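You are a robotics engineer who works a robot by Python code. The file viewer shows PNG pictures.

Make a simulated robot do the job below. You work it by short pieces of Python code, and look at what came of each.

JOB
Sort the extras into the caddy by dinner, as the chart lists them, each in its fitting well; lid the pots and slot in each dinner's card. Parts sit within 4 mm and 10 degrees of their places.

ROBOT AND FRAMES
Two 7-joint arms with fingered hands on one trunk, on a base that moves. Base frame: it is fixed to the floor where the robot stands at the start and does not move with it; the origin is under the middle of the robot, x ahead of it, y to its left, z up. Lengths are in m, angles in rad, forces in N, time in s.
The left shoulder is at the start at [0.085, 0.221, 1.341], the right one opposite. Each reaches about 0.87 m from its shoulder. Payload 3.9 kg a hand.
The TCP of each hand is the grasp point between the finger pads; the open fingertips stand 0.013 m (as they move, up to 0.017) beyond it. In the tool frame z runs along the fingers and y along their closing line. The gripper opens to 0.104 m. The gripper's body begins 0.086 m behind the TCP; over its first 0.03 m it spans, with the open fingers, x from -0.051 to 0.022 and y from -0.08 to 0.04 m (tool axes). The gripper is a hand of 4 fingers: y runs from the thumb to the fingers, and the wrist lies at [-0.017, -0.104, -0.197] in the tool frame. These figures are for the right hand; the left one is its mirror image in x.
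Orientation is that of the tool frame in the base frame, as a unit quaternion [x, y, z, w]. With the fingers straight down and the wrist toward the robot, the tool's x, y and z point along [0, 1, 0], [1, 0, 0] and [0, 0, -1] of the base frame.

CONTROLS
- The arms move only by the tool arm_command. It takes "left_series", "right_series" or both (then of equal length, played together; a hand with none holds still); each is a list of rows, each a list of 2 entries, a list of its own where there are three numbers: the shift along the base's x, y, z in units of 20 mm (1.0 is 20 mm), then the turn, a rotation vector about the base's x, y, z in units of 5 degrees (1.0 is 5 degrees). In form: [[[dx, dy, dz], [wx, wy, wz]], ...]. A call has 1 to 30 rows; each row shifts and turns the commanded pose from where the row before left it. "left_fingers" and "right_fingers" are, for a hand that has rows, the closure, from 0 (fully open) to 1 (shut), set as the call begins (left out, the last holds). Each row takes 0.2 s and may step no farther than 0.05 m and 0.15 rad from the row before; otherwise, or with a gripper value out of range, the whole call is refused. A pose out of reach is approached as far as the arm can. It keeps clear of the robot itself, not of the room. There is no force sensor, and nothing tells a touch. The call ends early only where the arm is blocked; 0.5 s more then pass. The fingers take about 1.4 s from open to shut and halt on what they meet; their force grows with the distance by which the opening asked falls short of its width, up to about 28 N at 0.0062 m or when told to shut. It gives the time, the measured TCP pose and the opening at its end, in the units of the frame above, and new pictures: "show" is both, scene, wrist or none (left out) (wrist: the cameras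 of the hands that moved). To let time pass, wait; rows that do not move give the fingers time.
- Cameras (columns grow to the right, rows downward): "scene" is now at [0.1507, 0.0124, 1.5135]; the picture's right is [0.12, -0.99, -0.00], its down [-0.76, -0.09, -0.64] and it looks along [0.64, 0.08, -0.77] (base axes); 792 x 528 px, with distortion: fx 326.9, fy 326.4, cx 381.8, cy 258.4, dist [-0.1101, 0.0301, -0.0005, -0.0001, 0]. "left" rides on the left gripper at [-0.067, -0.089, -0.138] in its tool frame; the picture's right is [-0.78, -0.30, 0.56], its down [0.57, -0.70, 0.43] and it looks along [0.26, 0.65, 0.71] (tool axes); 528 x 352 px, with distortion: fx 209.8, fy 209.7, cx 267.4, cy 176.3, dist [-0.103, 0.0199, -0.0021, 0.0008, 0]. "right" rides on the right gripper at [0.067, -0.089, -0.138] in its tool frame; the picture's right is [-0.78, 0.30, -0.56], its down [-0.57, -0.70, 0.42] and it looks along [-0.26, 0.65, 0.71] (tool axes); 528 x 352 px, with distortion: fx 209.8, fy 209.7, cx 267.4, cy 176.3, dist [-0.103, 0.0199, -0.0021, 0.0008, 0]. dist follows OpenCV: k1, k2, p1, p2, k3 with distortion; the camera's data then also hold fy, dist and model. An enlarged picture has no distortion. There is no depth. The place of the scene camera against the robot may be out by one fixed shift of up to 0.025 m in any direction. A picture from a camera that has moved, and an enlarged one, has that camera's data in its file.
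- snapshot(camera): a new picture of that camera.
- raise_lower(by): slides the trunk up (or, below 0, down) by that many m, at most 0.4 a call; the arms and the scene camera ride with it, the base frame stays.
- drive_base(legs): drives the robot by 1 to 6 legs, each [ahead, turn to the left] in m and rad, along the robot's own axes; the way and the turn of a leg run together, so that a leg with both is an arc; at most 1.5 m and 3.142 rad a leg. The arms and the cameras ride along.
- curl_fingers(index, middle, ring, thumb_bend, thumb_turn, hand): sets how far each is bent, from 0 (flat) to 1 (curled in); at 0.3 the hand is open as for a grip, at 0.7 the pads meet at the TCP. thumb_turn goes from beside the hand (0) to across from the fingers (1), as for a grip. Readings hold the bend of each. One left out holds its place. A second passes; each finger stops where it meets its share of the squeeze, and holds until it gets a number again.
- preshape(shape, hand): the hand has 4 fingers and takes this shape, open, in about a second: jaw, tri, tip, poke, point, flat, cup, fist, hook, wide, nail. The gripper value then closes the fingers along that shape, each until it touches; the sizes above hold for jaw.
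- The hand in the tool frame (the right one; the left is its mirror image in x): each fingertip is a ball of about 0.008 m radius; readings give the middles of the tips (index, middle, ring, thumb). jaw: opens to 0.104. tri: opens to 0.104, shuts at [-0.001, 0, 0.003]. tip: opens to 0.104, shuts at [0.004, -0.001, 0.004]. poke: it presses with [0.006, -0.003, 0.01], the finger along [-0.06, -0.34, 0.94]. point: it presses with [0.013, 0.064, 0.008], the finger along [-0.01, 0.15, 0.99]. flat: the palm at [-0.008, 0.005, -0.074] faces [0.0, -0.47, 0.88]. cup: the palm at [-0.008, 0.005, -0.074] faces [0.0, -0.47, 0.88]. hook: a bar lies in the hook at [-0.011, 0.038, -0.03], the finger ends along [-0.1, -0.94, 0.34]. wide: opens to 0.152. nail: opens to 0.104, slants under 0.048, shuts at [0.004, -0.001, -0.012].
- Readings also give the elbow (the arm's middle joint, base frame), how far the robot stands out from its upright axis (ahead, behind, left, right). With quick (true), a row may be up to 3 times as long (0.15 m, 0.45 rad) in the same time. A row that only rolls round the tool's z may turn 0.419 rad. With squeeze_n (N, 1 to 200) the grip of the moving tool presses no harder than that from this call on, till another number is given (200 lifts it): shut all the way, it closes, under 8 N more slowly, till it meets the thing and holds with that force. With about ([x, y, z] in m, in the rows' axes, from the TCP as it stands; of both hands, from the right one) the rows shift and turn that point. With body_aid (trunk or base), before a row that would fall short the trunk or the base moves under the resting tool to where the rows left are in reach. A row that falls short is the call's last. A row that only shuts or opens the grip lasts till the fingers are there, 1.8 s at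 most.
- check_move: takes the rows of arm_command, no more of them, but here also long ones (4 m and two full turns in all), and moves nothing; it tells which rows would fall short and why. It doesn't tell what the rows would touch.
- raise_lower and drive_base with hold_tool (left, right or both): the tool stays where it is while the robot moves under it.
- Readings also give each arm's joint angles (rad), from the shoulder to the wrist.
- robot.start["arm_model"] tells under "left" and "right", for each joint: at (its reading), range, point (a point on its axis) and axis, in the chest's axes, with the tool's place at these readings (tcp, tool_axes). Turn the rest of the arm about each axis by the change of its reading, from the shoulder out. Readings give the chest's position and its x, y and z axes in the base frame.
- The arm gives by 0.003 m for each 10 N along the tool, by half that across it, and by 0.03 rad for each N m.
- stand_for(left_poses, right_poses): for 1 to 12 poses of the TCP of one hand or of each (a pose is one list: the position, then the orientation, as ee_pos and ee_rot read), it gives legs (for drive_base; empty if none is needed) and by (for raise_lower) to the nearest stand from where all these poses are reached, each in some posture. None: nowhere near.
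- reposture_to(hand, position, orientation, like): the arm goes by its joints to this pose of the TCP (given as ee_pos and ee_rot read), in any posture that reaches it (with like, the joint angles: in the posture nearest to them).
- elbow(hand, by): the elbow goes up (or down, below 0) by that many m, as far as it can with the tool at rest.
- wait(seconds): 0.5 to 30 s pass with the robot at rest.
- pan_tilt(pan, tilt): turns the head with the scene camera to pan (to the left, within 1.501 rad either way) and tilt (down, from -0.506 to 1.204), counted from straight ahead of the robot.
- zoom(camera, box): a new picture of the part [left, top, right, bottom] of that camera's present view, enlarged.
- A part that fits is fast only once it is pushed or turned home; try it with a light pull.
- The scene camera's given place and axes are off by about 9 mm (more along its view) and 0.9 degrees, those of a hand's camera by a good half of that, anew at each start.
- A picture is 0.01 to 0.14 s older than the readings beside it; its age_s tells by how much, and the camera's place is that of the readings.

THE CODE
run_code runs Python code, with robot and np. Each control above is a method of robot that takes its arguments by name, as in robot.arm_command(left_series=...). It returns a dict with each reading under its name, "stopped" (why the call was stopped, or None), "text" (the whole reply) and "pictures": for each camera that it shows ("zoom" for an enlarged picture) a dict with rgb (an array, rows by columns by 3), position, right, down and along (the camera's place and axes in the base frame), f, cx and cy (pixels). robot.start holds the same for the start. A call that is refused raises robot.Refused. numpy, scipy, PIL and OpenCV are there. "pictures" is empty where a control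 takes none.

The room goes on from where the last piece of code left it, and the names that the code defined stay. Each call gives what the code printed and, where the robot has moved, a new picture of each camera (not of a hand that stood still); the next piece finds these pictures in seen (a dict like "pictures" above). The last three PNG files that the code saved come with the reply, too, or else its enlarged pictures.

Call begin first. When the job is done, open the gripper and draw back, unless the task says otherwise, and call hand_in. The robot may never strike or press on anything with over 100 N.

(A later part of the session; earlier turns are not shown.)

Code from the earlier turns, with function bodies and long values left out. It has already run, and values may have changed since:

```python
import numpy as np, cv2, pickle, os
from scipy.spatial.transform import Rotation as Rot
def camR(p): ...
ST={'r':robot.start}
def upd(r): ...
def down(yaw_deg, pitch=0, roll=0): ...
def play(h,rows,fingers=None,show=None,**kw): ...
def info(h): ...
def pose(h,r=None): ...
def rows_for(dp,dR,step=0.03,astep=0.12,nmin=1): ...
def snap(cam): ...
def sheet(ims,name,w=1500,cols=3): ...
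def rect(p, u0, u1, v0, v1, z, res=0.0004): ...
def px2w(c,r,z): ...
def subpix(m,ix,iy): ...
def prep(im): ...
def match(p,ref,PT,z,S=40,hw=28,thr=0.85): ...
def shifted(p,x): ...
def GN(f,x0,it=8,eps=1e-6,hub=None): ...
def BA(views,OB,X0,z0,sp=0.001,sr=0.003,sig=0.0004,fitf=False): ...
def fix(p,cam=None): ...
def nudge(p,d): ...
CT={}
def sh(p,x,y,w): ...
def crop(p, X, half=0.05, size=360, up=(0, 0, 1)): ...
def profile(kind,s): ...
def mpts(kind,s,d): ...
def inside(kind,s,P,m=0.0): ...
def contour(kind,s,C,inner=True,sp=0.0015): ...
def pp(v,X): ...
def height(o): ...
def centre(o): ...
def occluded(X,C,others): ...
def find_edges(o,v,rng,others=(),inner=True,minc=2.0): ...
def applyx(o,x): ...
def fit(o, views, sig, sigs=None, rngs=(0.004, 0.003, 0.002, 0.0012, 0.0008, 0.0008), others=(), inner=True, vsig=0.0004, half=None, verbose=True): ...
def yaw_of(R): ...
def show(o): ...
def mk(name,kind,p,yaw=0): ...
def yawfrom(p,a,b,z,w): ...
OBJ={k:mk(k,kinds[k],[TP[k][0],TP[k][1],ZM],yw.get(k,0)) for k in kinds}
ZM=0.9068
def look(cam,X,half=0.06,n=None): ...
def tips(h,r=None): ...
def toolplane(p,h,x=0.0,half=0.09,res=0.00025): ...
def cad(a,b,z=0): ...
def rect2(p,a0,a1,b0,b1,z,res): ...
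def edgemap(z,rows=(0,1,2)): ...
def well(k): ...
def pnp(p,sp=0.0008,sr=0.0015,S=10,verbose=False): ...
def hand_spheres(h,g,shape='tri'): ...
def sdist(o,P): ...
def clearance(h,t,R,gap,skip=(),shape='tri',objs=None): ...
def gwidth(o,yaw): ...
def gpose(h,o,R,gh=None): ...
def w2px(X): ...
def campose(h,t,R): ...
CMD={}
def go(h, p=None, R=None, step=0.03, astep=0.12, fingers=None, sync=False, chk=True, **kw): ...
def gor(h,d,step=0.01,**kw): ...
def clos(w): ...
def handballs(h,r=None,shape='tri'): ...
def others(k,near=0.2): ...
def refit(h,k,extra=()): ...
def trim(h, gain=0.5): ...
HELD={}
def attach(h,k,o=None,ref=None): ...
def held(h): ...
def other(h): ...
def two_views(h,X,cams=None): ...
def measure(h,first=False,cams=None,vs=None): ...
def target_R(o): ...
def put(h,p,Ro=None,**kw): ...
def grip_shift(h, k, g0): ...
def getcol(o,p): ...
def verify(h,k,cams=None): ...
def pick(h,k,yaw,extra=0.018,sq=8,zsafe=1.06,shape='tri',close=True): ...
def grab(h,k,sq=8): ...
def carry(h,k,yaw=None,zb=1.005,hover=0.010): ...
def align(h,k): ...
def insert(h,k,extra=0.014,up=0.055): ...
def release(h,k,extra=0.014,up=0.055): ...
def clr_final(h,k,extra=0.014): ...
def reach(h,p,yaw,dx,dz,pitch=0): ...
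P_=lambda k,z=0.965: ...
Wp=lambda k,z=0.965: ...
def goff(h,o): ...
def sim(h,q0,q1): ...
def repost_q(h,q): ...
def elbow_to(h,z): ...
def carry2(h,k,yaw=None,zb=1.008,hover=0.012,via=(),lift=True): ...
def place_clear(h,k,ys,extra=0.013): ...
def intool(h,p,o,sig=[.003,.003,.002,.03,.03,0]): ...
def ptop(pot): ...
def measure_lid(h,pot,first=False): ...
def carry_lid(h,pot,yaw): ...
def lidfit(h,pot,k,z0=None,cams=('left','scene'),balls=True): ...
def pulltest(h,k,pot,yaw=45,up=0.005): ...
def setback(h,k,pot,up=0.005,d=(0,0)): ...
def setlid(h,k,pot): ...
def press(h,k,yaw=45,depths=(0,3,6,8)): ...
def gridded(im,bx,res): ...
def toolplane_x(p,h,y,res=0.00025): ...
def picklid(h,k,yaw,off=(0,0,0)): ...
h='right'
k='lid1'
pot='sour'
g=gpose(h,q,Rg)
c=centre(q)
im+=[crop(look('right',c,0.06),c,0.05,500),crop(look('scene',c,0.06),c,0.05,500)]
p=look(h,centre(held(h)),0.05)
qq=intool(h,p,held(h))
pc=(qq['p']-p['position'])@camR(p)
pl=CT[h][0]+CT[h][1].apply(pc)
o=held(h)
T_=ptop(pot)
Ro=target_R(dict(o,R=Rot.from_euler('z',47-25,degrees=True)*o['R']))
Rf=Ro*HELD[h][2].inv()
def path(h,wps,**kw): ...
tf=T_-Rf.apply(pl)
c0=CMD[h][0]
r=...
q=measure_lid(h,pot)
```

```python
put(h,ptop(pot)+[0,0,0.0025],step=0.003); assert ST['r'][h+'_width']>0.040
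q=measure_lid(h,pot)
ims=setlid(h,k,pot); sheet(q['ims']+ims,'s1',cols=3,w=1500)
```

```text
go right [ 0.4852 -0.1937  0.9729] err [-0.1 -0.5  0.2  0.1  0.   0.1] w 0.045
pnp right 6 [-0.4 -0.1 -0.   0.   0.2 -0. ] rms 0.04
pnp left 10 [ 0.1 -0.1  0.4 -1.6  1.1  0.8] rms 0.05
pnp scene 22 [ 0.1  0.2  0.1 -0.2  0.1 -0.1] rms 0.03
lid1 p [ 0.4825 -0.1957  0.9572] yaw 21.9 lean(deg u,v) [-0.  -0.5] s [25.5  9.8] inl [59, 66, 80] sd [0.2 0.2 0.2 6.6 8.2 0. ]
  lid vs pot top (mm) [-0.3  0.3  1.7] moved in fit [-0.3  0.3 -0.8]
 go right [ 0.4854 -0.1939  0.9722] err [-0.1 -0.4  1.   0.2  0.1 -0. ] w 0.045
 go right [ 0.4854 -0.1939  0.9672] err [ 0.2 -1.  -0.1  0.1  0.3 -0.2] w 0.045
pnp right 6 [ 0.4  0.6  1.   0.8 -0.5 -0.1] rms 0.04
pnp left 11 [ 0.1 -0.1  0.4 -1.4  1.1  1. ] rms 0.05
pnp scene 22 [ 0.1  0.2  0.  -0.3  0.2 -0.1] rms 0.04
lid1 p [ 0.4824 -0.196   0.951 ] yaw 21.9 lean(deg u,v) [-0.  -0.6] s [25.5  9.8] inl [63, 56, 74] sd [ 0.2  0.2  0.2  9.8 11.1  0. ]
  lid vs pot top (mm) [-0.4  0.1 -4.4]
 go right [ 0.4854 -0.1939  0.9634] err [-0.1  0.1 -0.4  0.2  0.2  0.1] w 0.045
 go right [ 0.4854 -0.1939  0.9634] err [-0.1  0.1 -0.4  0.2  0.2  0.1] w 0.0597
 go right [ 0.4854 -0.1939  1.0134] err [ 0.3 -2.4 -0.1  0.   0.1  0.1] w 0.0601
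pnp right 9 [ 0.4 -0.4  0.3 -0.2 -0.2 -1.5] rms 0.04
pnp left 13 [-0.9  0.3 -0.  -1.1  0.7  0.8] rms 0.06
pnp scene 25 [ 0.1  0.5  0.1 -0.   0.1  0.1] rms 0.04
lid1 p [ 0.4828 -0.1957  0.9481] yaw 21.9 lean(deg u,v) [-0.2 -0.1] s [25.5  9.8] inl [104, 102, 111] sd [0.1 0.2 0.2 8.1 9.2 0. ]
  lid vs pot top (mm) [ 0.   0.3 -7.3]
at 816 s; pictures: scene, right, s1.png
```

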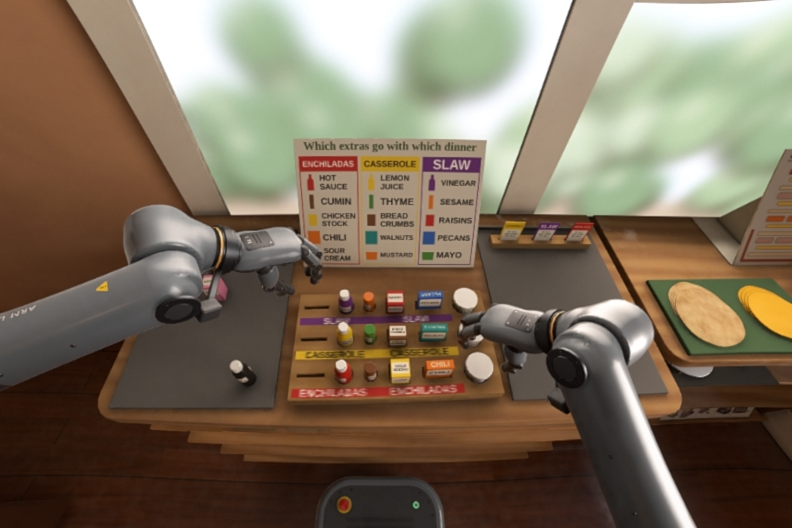

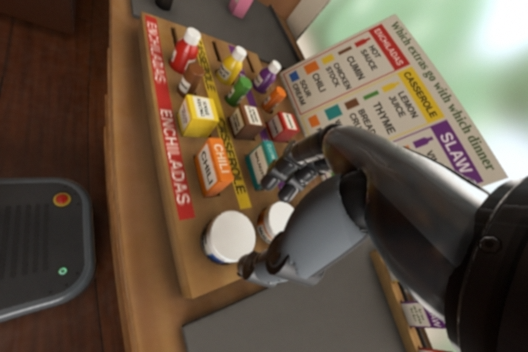

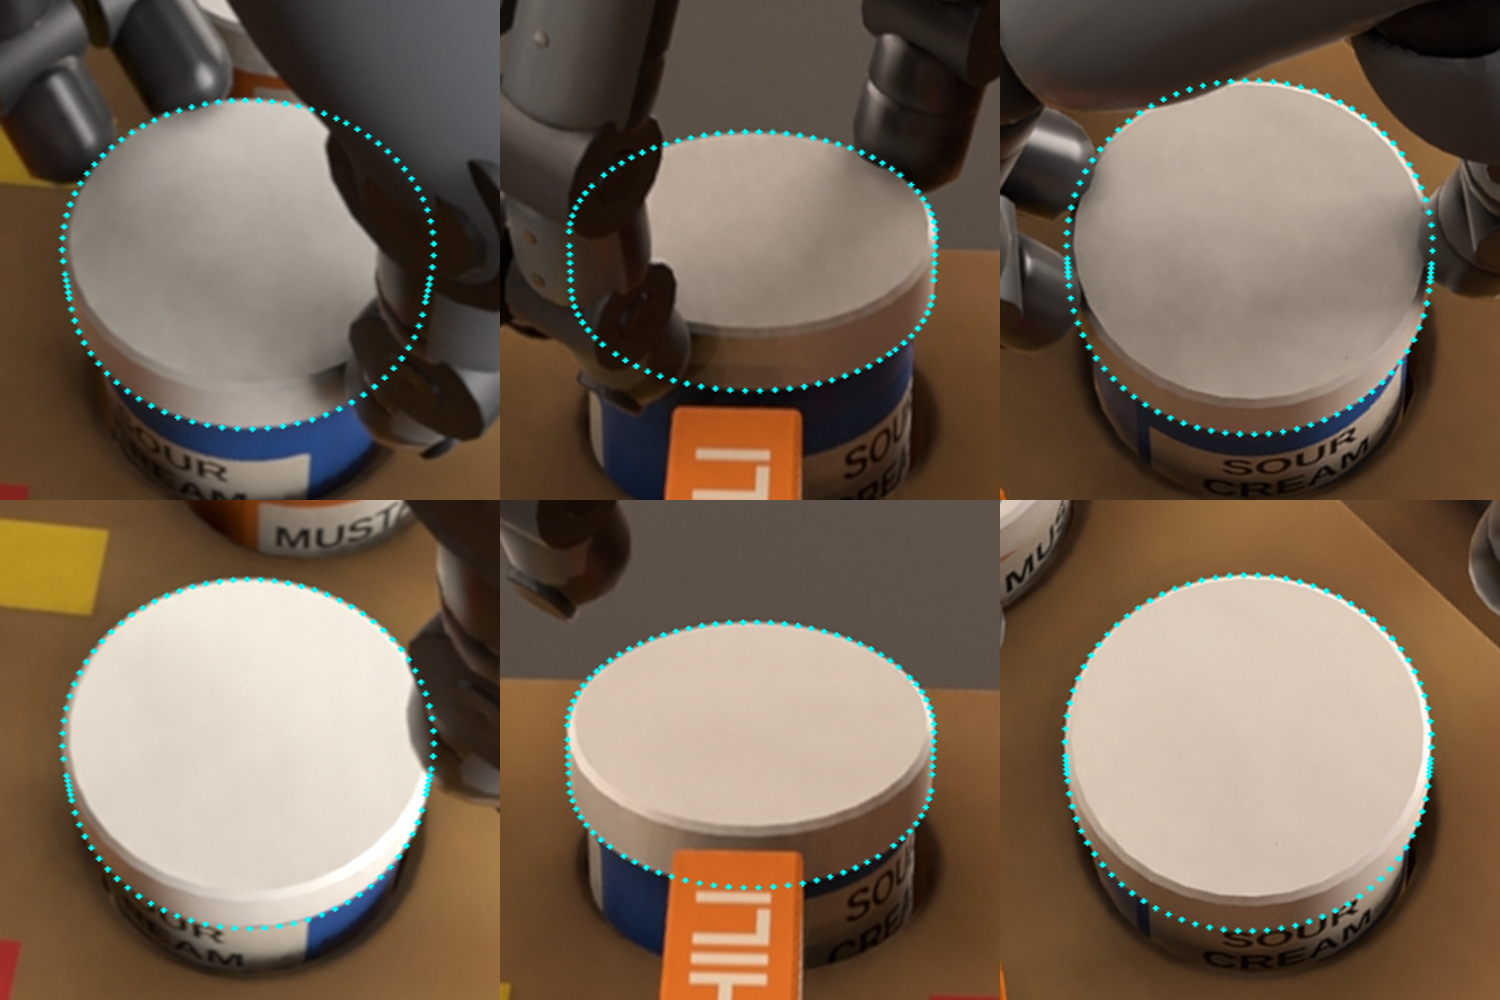

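```python
im=press(h,k,47,(0,3,4.5))
q=lidfit(h,pot,k,-0.0077,('left','scene'))
ims=pulltest(h,k,pot,47)
sheet(ims+[im]+q['ims'],'s1',cols=3,w=1500)
```

```text
go right [ 0.4855 -0.1951  1.0334] err [ 0.3  1.6 -0.5 -0.1 -0.2 -0.1] w 0.0601
 go right [ 0.4855 -0.1951  1.0334] err [-0.9  2.   0.   0.1  0.1  0.2] w 0.0
 go right [ 0.4855 -0.1951  1.0334] err [-1.1  2.4  0.   0.   0.   0.2] w 0.0
tip [ 0.0056 -0.0137 -0.0035]
 go right [ 0.4949 -0.191   1.0334] err [-1.1  1.  -0.1 -0.   0.2  0.2] w 0.0
 go right [ 0.4949 -0.191   0.9794] err [-1.7 -0.2 -0.8 -0.   0.1  0.1] w 0.0
 go right [ 0.4949 -0.191   0.9704] err [ 0.8  0.3 -0.8  0.1  0.   0.1] w 0.0
 go right [ 0.4949 -0.191   0.9674] err [0.1 0.4 1.  0.1 0.  0.1] w 0.0
   depth 0 tip [0.0056, -0.0137, -0.0035]
 go right [ 0.4949 -0.191   0.9644] err [ 0.1  0.3  2.1 -0.1 -0.   0.1] w 0.0
   depth 3 tip [0.0056, -0.0137, -0.0035]
 go right [ 0.4949 -0.191   0.9629] err [ 0.3 -0.9  2.1 -0.1 -0.   0.1] w 0.0
   depth 4.5 tip [0.0056, -0.0137, -0.0035]
   give [-1.  -0.8  2. ]
 go right [ 0.4949 -0.191   0.9714] err [ 0.1 -0.   0.   0.1  0.   0.1] w 0.0
 go right [ 0.4949 -0.191   1.0274] err [ 0.6  0.3  0.7  0.  -0.1  0.1] w 0.0
pnp left 13 [ 0.4 -0.5 -0.5 -0.9  0.2  1.2] rms 0.07
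pnp scene 25 [ 0.1  0.2  0.  -0.3  0.1 -0.1] rms 0.03
lid1 p [ 0.483  -0.1956  0.948 ] yaw 21.9 lean(deg u,v) [-0.   0.1] s [25.5  9.8] inl [103, 93] sd [ 0.2  0.4  0.4  8.7 10.3  0. ]
  lid vs pot top (mm) [ 0.2  0.5 -7.4]
clearance (np.float64(0.008606437503337264), 'lid3')
 go right [ 0.483  -0.1949  1.0277] err [ 0.6 -0.1 -0.3 -0.1 -0.1 -0.3] w 0.0644
 go right [ 0.483  -0.1949  0.9775] err [-1.1  0.5 -0.7  0.   0.  -0.2] w 0.0597
 go right [ 0.483  -0.1949  0.9575] err [ 0.6 -0.6  1.3  0.   0.  -0.1] w 0.0597
 go right [ 0.483  -0.1949  0.9575] err [ 0.6 -0.6  1.3 -0.  -0.1 -0.1] w 0.0443
 go right [ 0.483  -0.1949  0.9575] err [ 0.5 -0.6  1.4 -0.1 -0.  -0.1] w 0.0438
[[0.0086, 0.0294, 0.0044], [-0.0113, 0.0282, 0.0038], [-0.0297, -0.0053, -0.0616], [-0.0001, -0.0323, 0.0038]]
 go right [ 0.483  -0.1949  0.9625] err [ 0.6  0.3  0.4 -0.  -0.1 -0.1] w 0.0437
at 837 s; pictures: scene, right, s1.png
```

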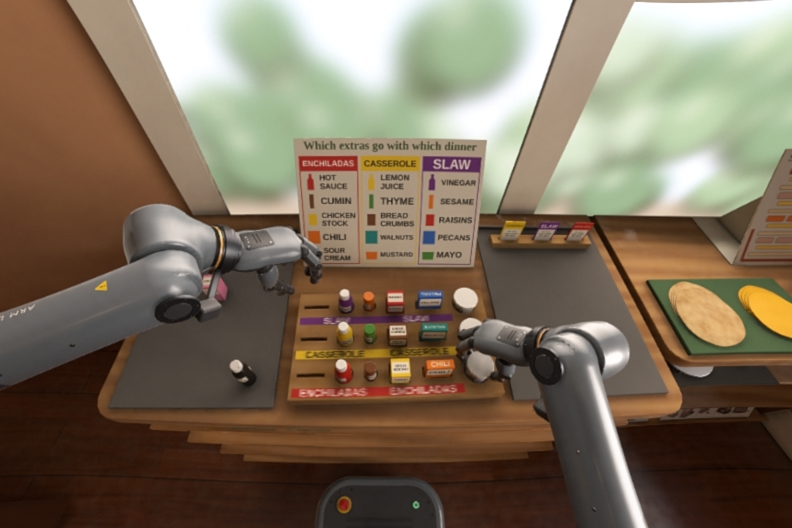

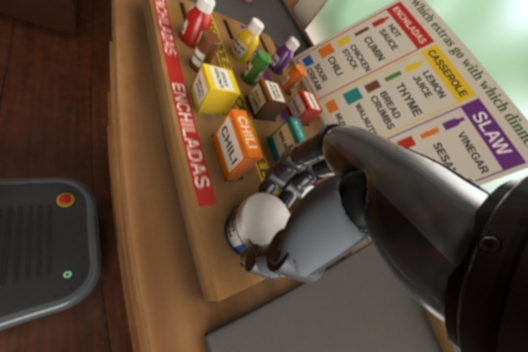

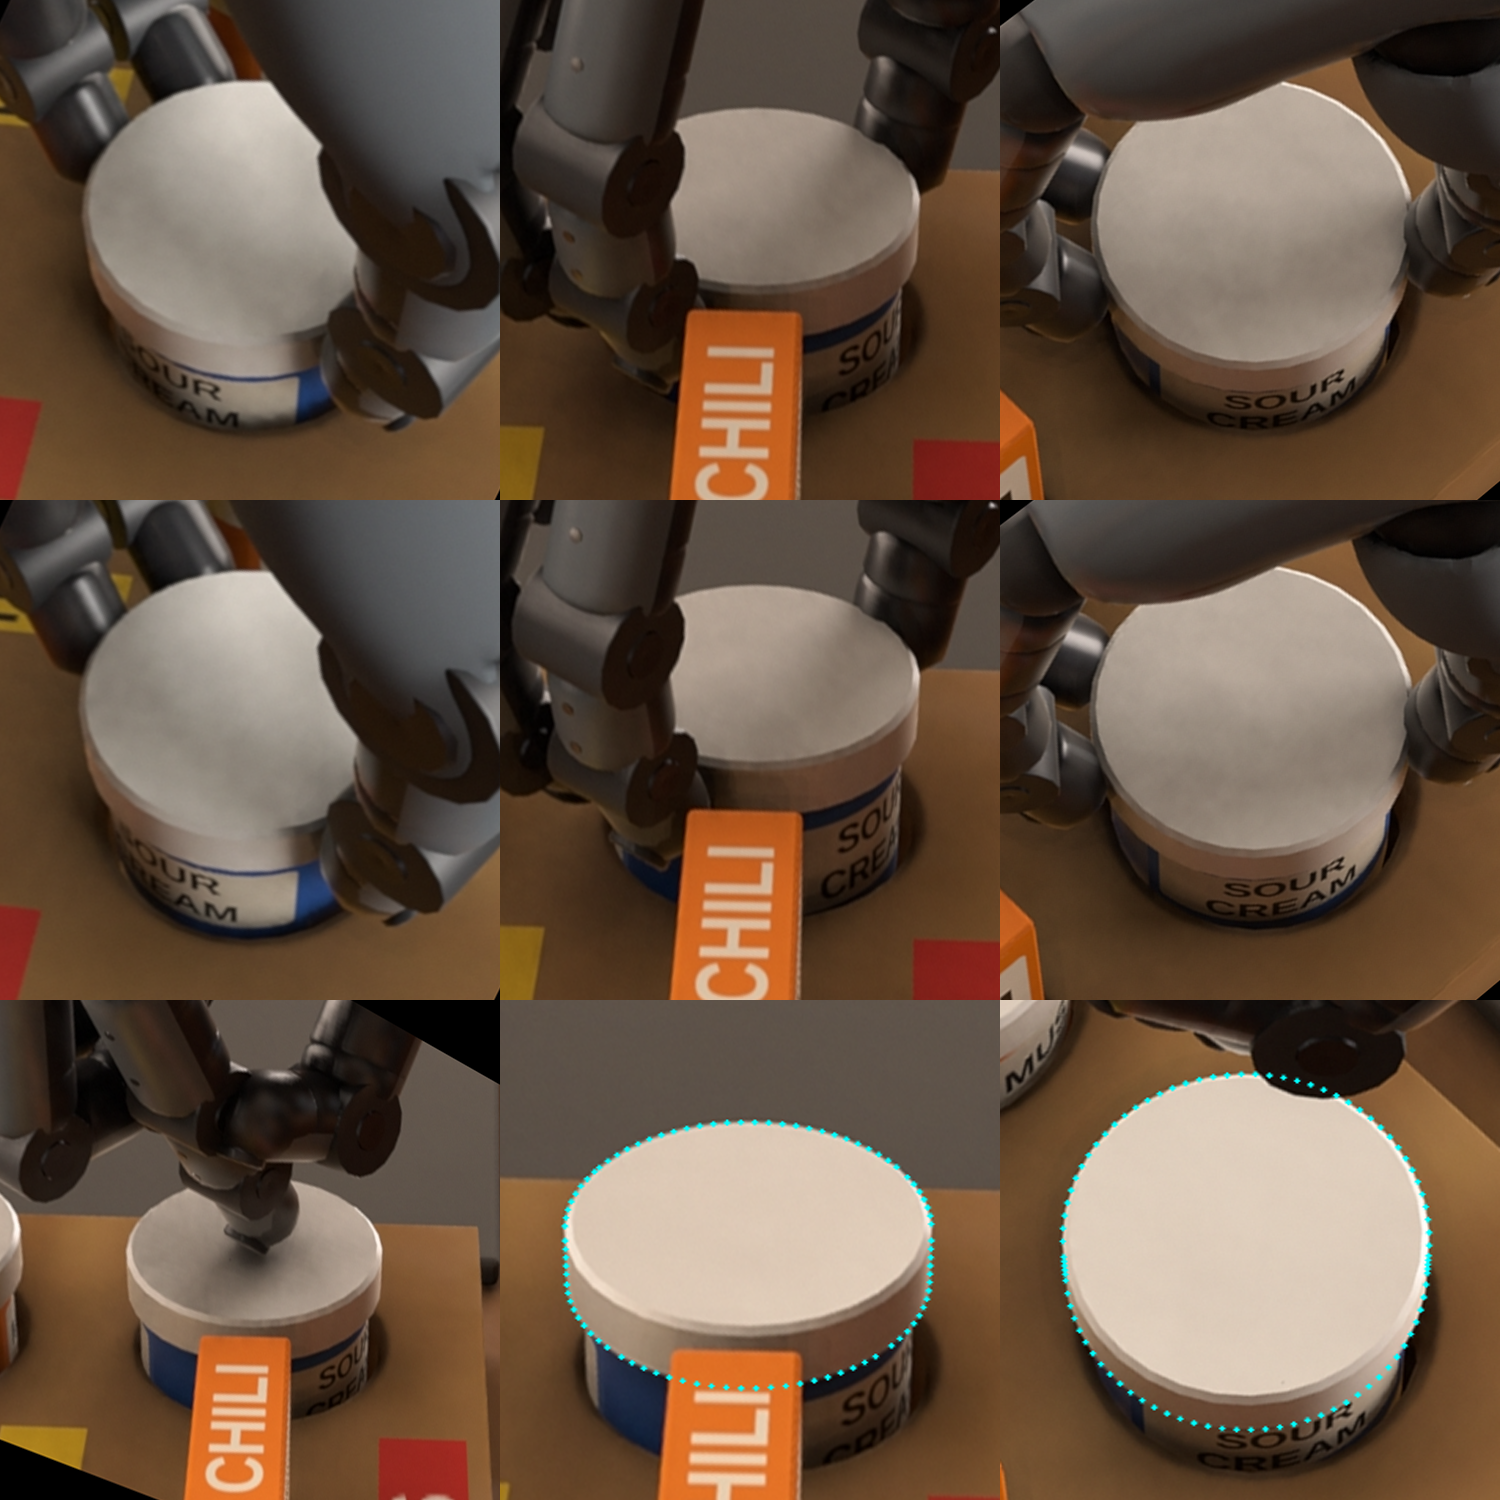

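```python
ims=setback(h,k,pot)
go(h,[0.50,-0.24,1.10],step=0.025)
sheet(ims,'s1',cols=3,w=1500)
for kk in ('cardC','cardS','cardE','holder'): show(OBJ[kk])
print(ST['r']['chest position']); info('left'); info('right')
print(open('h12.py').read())
```

```text
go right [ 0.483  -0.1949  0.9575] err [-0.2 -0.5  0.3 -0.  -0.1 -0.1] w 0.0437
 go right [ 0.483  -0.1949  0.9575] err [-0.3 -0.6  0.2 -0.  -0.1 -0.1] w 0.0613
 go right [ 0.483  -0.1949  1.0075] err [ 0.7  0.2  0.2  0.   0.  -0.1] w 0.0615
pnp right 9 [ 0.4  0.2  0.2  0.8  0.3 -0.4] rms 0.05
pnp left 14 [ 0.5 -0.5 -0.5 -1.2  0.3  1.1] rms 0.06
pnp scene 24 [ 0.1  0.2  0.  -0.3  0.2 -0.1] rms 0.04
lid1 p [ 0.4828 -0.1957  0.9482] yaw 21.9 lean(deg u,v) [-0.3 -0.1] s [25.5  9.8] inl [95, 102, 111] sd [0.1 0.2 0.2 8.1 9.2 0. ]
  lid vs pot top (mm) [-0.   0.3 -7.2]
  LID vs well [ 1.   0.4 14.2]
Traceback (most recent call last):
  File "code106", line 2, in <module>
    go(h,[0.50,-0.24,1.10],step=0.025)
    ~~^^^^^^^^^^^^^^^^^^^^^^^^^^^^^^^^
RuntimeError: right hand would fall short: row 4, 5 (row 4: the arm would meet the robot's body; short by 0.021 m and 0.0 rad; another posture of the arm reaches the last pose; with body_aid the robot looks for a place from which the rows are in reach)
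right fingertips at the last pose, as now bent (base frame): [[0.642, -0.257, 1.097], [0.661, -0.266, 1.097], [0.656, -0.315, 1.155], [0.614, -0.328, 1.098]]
at 841 s; pictures: scene, right, 2185_zoom.png, 2187_zoom.png, 2189_zoom.png
```

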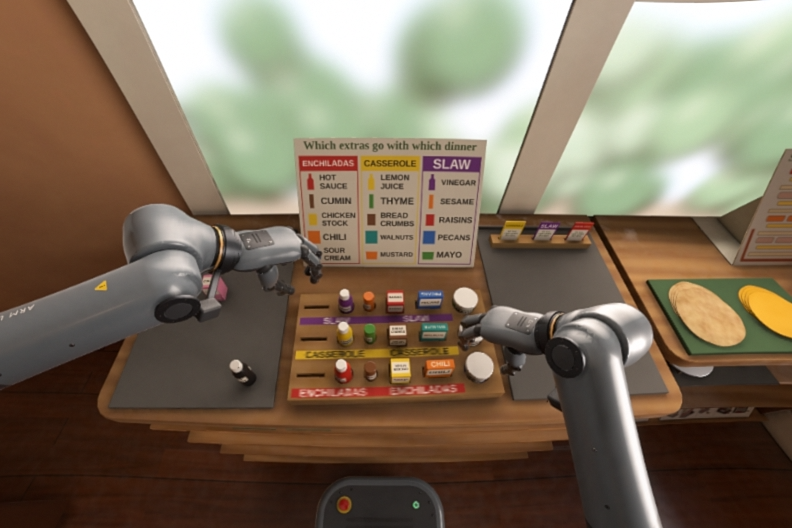

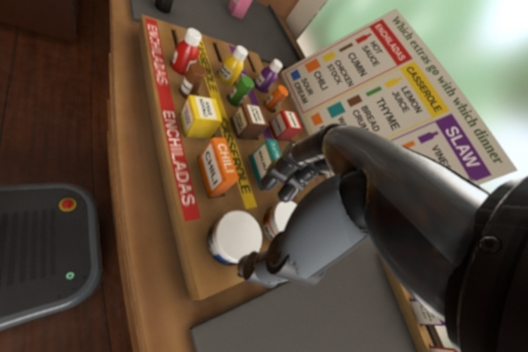

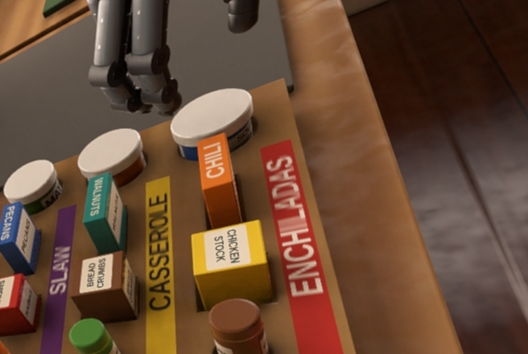

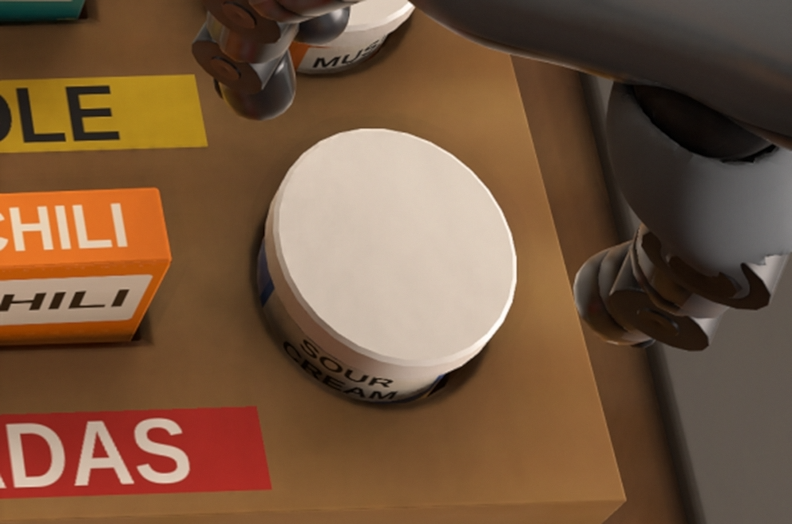

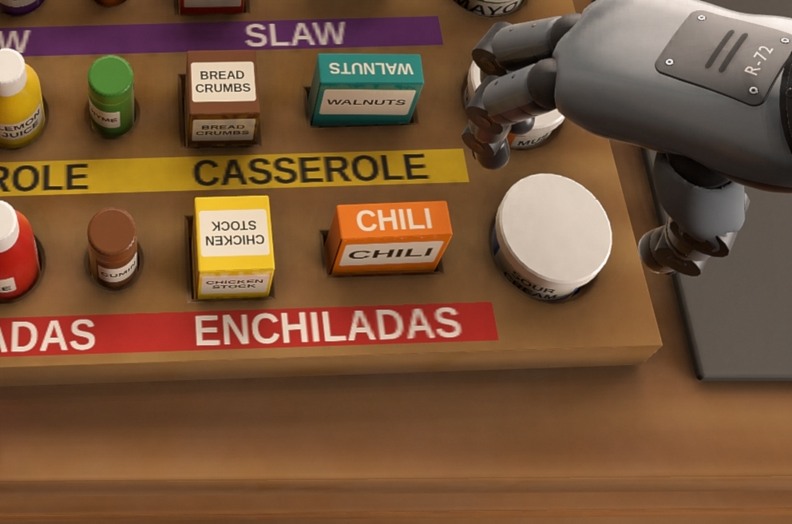

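```python
info('right')
go(h,[0.50,-0.21,1.04],step=0.02)
go(h,[0.62,-0.33,1.08],down(20),step=0.03)
for kk in ('cardC','cardS','cardE','holder'): show(OBJ[kk])
print(ST['r']['chest position']); info('left'); info('right')
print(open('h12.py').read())
```

```text
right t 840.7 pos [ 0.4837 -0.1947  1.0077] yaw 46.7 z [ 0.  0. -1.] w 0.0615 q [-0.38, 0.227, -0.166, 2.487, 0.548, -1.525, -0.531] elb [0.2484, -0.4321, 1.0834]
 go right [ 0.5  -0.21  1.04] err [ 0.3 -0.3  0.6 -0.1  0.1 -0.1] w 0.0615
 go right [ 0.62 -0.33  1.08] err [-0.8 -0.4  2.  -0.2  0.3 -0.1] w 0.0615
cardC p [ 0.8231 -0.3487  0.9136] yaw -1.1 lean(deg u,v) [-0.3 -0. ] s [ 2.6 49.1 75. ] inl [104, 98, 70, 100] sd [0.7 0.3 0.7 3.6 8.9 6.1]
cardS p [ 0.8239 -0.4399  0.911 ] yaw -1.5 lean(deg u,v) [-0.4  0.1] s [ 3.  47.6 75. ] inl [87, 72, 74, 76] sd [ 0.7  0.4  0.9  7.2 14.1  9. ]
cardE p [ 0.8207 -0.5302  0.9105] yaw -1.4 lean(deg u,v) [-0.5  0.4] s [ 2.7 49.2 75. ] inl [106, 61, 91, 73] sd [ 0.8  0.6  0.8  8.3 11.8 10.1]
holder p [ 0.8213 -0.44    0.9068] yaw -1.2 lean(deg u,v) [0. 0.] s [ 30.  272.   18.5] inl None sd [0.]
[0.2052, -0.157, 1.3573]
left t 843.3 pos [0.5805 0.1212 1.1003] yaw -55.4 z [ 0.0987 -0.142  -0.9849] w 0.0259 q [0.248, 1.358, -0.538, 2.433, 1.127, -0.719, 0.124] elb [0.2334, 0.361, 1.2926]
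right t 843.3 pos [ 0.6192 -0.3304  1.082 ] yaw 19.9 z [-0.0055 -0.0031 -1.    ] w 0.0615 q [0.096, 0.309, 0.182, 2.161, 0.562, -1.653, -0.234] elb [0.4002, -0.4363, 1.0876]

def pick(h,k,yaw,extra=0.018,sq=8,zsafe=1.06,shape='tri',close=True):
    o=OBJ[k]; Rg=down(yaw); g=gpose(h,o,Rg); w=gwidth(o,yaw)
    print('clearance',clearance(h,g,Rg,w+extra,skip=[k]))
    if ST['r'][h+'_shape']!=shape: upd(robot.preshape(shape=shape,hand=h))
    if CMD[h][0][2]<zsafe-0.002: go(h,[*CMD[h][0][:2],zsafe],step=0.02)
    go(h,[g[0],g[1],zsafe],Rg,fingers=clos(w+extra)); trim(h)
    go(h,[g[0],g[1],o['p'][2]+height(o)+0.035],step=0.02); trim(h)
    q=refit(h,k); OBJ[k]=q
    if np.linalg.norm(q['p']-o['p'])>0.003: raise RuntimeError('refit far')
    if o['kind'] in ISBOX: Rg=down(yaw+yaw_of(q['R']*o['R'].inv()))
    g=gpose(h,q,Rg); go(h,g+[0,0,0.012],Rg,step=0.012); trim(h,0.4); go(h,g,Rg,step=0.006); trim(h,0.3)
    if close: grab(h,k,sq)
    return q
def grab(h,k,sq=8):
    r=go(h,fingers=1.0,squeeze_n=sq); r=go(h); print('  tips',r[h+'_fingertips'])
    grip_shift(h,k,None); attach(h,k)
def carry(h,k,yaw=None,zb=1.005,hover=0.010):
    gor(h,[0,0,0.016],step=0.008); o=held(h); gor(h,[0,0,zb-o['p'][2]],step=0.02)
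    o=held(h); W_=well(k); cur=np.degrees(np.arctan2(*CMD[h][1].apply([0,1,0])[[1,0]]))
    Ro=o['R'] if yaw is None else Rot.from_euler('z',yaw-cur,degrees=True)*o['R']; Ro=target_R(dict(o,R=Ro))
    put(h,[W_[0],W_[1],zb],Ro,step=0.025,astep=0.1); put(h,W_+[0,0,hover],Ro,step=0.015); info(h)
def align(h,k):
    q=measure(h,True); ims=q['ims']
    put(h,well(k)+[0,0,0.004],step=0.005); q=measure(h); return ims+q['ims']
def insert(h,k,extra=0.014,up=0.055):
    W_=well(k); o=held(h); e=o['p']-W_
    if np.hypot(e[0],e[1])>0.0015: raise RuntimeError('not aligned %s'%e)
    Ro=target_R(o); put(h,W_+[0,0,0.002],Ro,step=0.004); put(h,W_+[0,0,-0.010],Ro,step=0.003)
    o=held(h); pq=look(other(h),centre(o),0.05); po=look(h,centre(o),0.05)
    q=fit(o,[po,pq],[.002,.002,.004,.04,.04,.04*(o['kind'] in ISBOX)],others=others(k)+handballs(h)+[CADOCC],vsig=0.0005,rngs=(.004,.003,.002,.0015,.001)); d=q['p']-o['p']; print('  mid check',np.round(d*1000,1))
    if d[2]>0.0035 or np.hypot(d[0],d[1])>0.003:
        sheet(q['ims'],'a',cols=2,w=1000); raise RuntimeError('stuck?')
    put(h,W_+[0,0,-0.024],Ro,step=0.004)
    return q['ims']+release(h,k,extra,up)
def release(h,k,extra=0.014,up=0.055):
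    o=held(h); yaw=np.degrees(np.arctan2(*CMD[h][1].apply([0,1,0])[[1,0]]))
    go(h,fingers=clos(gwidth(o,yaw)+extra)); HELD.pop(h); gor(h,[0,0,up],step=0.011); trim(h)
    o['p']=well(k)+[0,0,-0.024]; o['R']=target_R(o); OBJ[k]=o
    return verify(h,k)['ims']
at 843 s; pictures: scene, right
```

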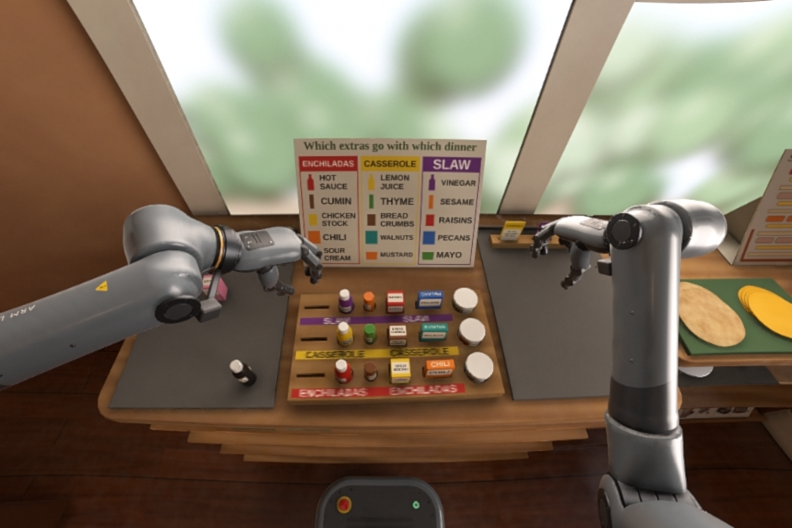

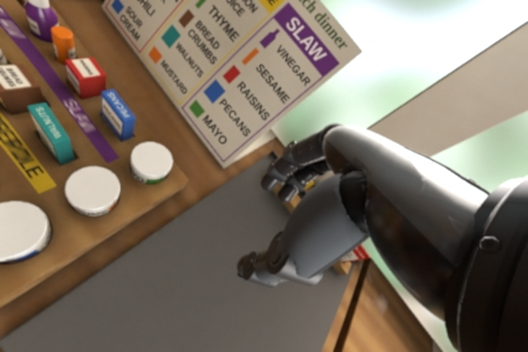

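```python
go(h,[0.60,-0.45,1.08],down(0),step=0.03); trim(h)
X=np.array([0.84,-0.44,0.95])
a=look('scene',X,0.17); b=look('right',X,0.17)
A=rect(a,0.74,1.0,-0.65,-0.2,0.905,0.0005); B=rect(b,0.74,1.0,-0.65,-0.2,0.905,0.0005)
sheet([a,b,A,B],'s1',cols=2,w=1600)
for kk in ('cardC','cardS','cardE'): print(kk,well(kk))
info(h)
```

```text
go right [ 0.6  -0.45  1.08] err [-1.6  0.2  0.7  0.3  0.2 -0. ] w 0.0615
cardC [0.5518 0.1221 0.934 ]
cardS [0.6258 0.123  0.934 ]
cardE [0.4778 0.1211 0.934 ]
right t 844.9 pos [ 0.5984 -0.4498  1.0807] yaw -0.0 z [-0.0037  0.0047 -1.    ] w 0.0615 q [0.068, 0.349, 0.405, 2.08, 0.504, -1.614, -0.155] elb [0.3954, -0.4552, 1.0936]
at 845 s; pictures: scene, right, s1.png
```

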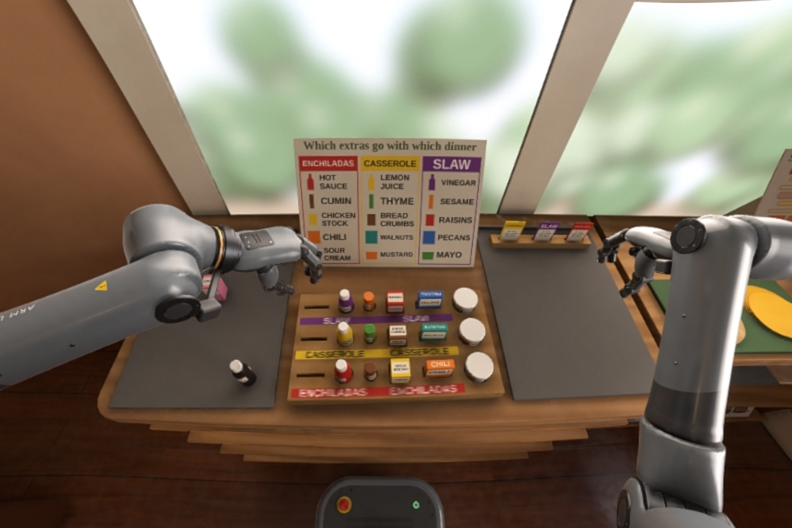

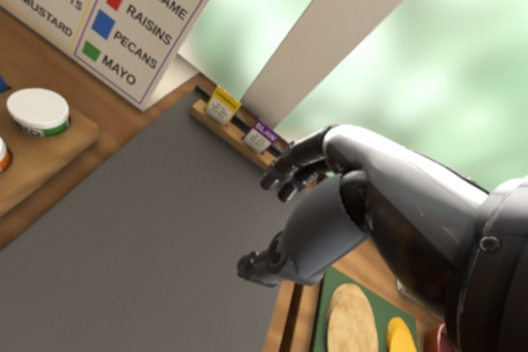

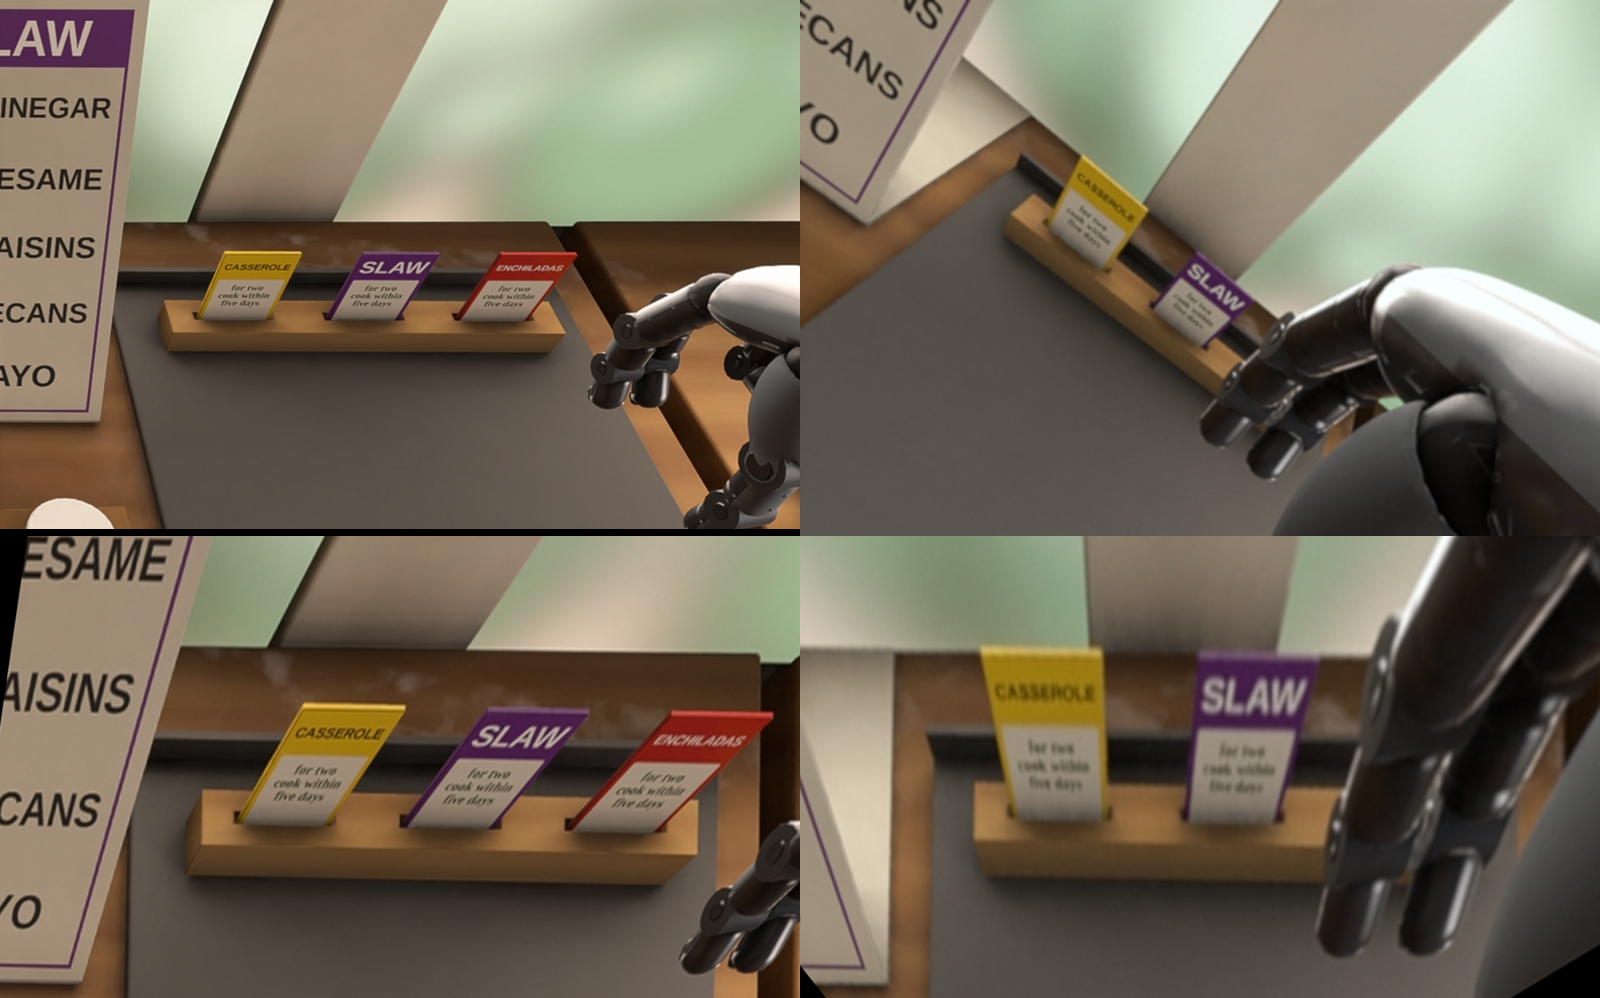

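```python
go('left',[0.58,0.33,1.14],down(-50,10),step=0.03); info('left')
upd(robot.raise_lower(by=-0.045))
for hh in ('left','right'): CMD[hh]=pose(hh); info(hh)
print(ST['r']['chest position'])
def chk(h,wps):
    p0,Rc=CMD[h]; rows=[]
    for (p_,R_) in wps:
        R_=Rc if R_ is None else R_; rows+=rows_for(np.array(p_)-p0,R_*Rc.inv(),0.12,0.4); p0,Rc=np.array(p_,float),R_
    return robot.check_move(**{h+'_series':rows[:30]})['text'].split('\n')[0]
for kk in ('cardS','cardC','cardE'):
    o=OBJ[kk]; Rg=down(yaw_of(o['R'])); g=gpose(h,o,Rg); W_=well(kk); Rw=down(0.7)
    print(kk,g,chk(h,[([g[0],g[1],1.04],Rg),(g,Rg),([g[0],g[1],1.07],Rg),([0.64,-0.33,1.09],Rg),([0.60,0.0,1.09],Rw),([W_[0],W_[1],1.09],Rw),([W_[0],W_[1],0.97],Rw)]))
    print('   clr',clearance(h,[W_[0],W_[1],0.9765],Rw,0.02,skip=[kk]))
a=look('left',well('cardC'),0.12); b=look('scene',well('cardC'),0.12)
sheet([a,b],'s1',cols=2,w=1500)
```

```text
go left [0.58 0.33 1.14] err [ 1.   1.7  1.5 -0.2 -0.3 -0.1] w 0.0259
left t 847.0 pos [0.581  0.3317 1.1415] yaw -50.2 z [ 0.1172 -0.1366 -0.9837] w 0.0259 q [0.464, 2.117, -0.745, 2.131, 2.779, -0.545, -1.18] elb [0.1767, 0.3275, 1.4962]
left t 848.2 pos [0.5795 0.3311 1.0964] yaw -50.2 z [ 0.1167 -0.1347 -0.984 ] w 0.0259 q [0.457, 2.119, -0.74, 2.131, 2.78, -0.545, -1.18] elb [0.1758, 0.3273, 1.4503]
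right t 848.2 pos [ 0.5994 -0.4503  1.0356] yaw 0.1 z [-0.0025  0.0032 -1.    ] w 0.0615 q [0.07, 0.346, 0.405, 2.08, 0.501, -1.616, -0.161] elb [0.3965, -0.4549, 1.0461]
[0.2052, -0.1579, 1.3105]
cardS [ 0.8252 -0.4394  0.9775] every row is in reach
   clr (np.float64(0.02264190825407606), 'vinegar')
cardC [ 0.8244 -0.3482  0.9801] every row is in reach
   clr (np.float64(0.02273591660466997), 'lemon')
cardE [ 0.822  -0.5298  0.977 ] every row is in reach
   clr (np.float64(0.021860255946001772), 'hot')
at 848 s; pictures: scene, right, left, s1.png
```

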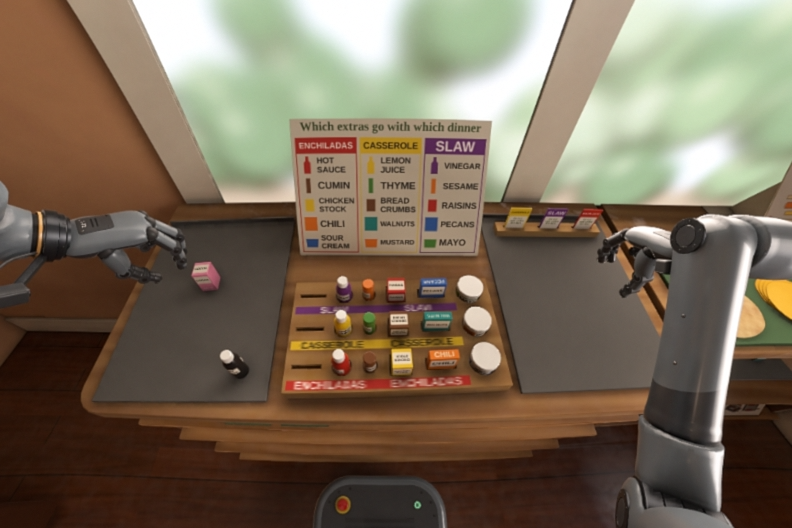

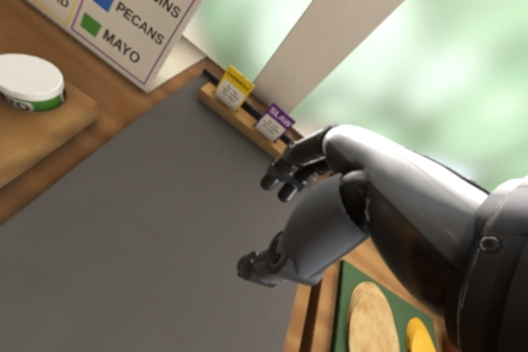

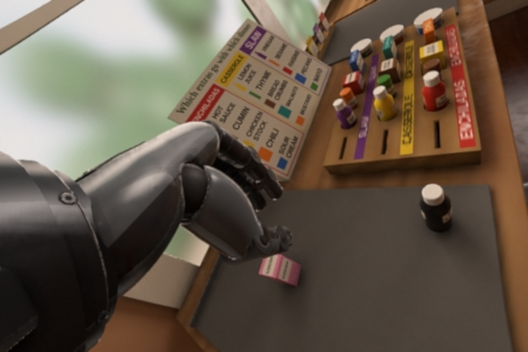

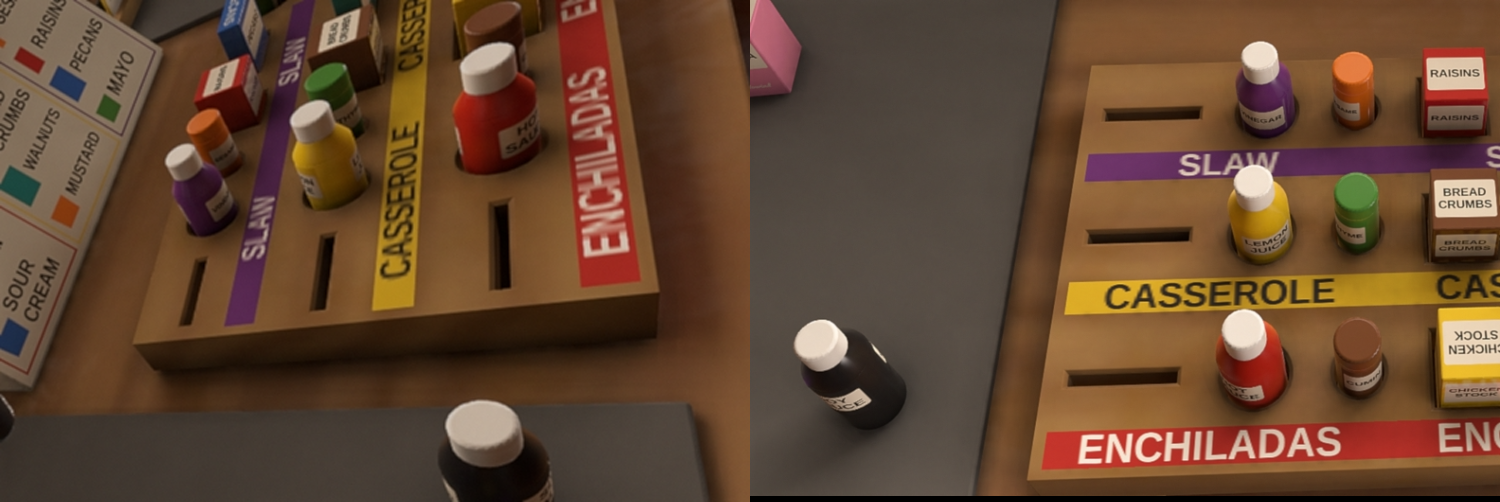

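```python
elbow_to('left',1.30); CMD['left']=pose('left')
go('left',[0.69,0.33,1.08],down(-55,10),step=0.03); info('left')
k='cardS'; o=OBJ[k]; Rg=down(-1.2); g=gpose(h,o,Rg)
elbow_to(h,1.12); 
go(h,[0.74,g[1],1.04],Rg,fingers=clos(0.03)); trim(h); info(h)
V1={kk:[look('right',centre(OBJ[kk])+[0,0,0.01],0.05),look('scene',centre(OBJ[kk])+[0,0,0.01],0.05)] for kk in ('cardS','cardC')}
go(h,[g[0],g[1],1.03],Rg,step=0.02); trim(h); info(h)
v2=look('right',centre(o)+[0,0,0.01],0.05); v3=look('left',centre(o)+[0,0,0.01],0.06)
sheet(V1['cardS']+[v2,v3]+V1['cardC'],'s1',cols=2,w=1400)
```

```text
left t 851.5 pos [0.5804 0.3303 1.0946] yaw -50.2 z [ 0.1167 -0.1347 -0.984 ] w 0.0259 q [2.323, 2.264, -2.498, 2.206, 2.042, -0.764, -0.754] elb [0.1291, 0.3364, 1.3428]
 go left [0.69 0.33 1.08] err [ 0.2  1.3 -0.1 -0.   0.4  0.1] w 0.0259
left t 853.3 pos [0.6902 0.3313 1.0799] yaw -54.9 z [ 0.0935 -0.1427 -0.9853] w 0.0259 q [1.841, 1.614, -2.143, 1.689, 2.765, -0.672, -1.246] elb [0.2849, 0.347, 1.426]
right t 854.5 pos [ 0.5984 -0.4505  1.0352] yaw -0.0 z [ 0.  0. -1.] w 0.0621 q [-0.161, 0.836, 0.239, 2.115, 0.812, -1.309, 0.194] elb [0.356, -0.5772, 1.118]
 go right [ 0.74   -0.4394  1.04  ] err [ 0.9  0.4  1.8  0.1 -0.2  0.1] w 0.0285
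right t 856.1 pos [ 0.7409 -0.439   1.0418] yaw -1.1 z [ 0.0032  0.0024 -1.    ] w 0.0285 q [0.358, 0.833, -0.077, 1.646, 0.752, -1.265, 0.215] elb [0.4861, -0.5333, 1.1357]
 go right [ 0.8252 -0.4394  1.03  ] err [ 0.8  1.2 -0.5 -0.2  0.1  0.1] w 0.0285
right t 857.7 pos [ 0.826  -0.4382  1.0295] yaw -1.1 z [-0.002 -0.004 -1.   ] w 0.0285 q [0.675, 0.744, -0.23, 1.206, 0.74, -1.154, 0.112] elb [0.5548, -0.4769, 1.168]
at 858 s; pictures: scene, right, left, s1.png
```

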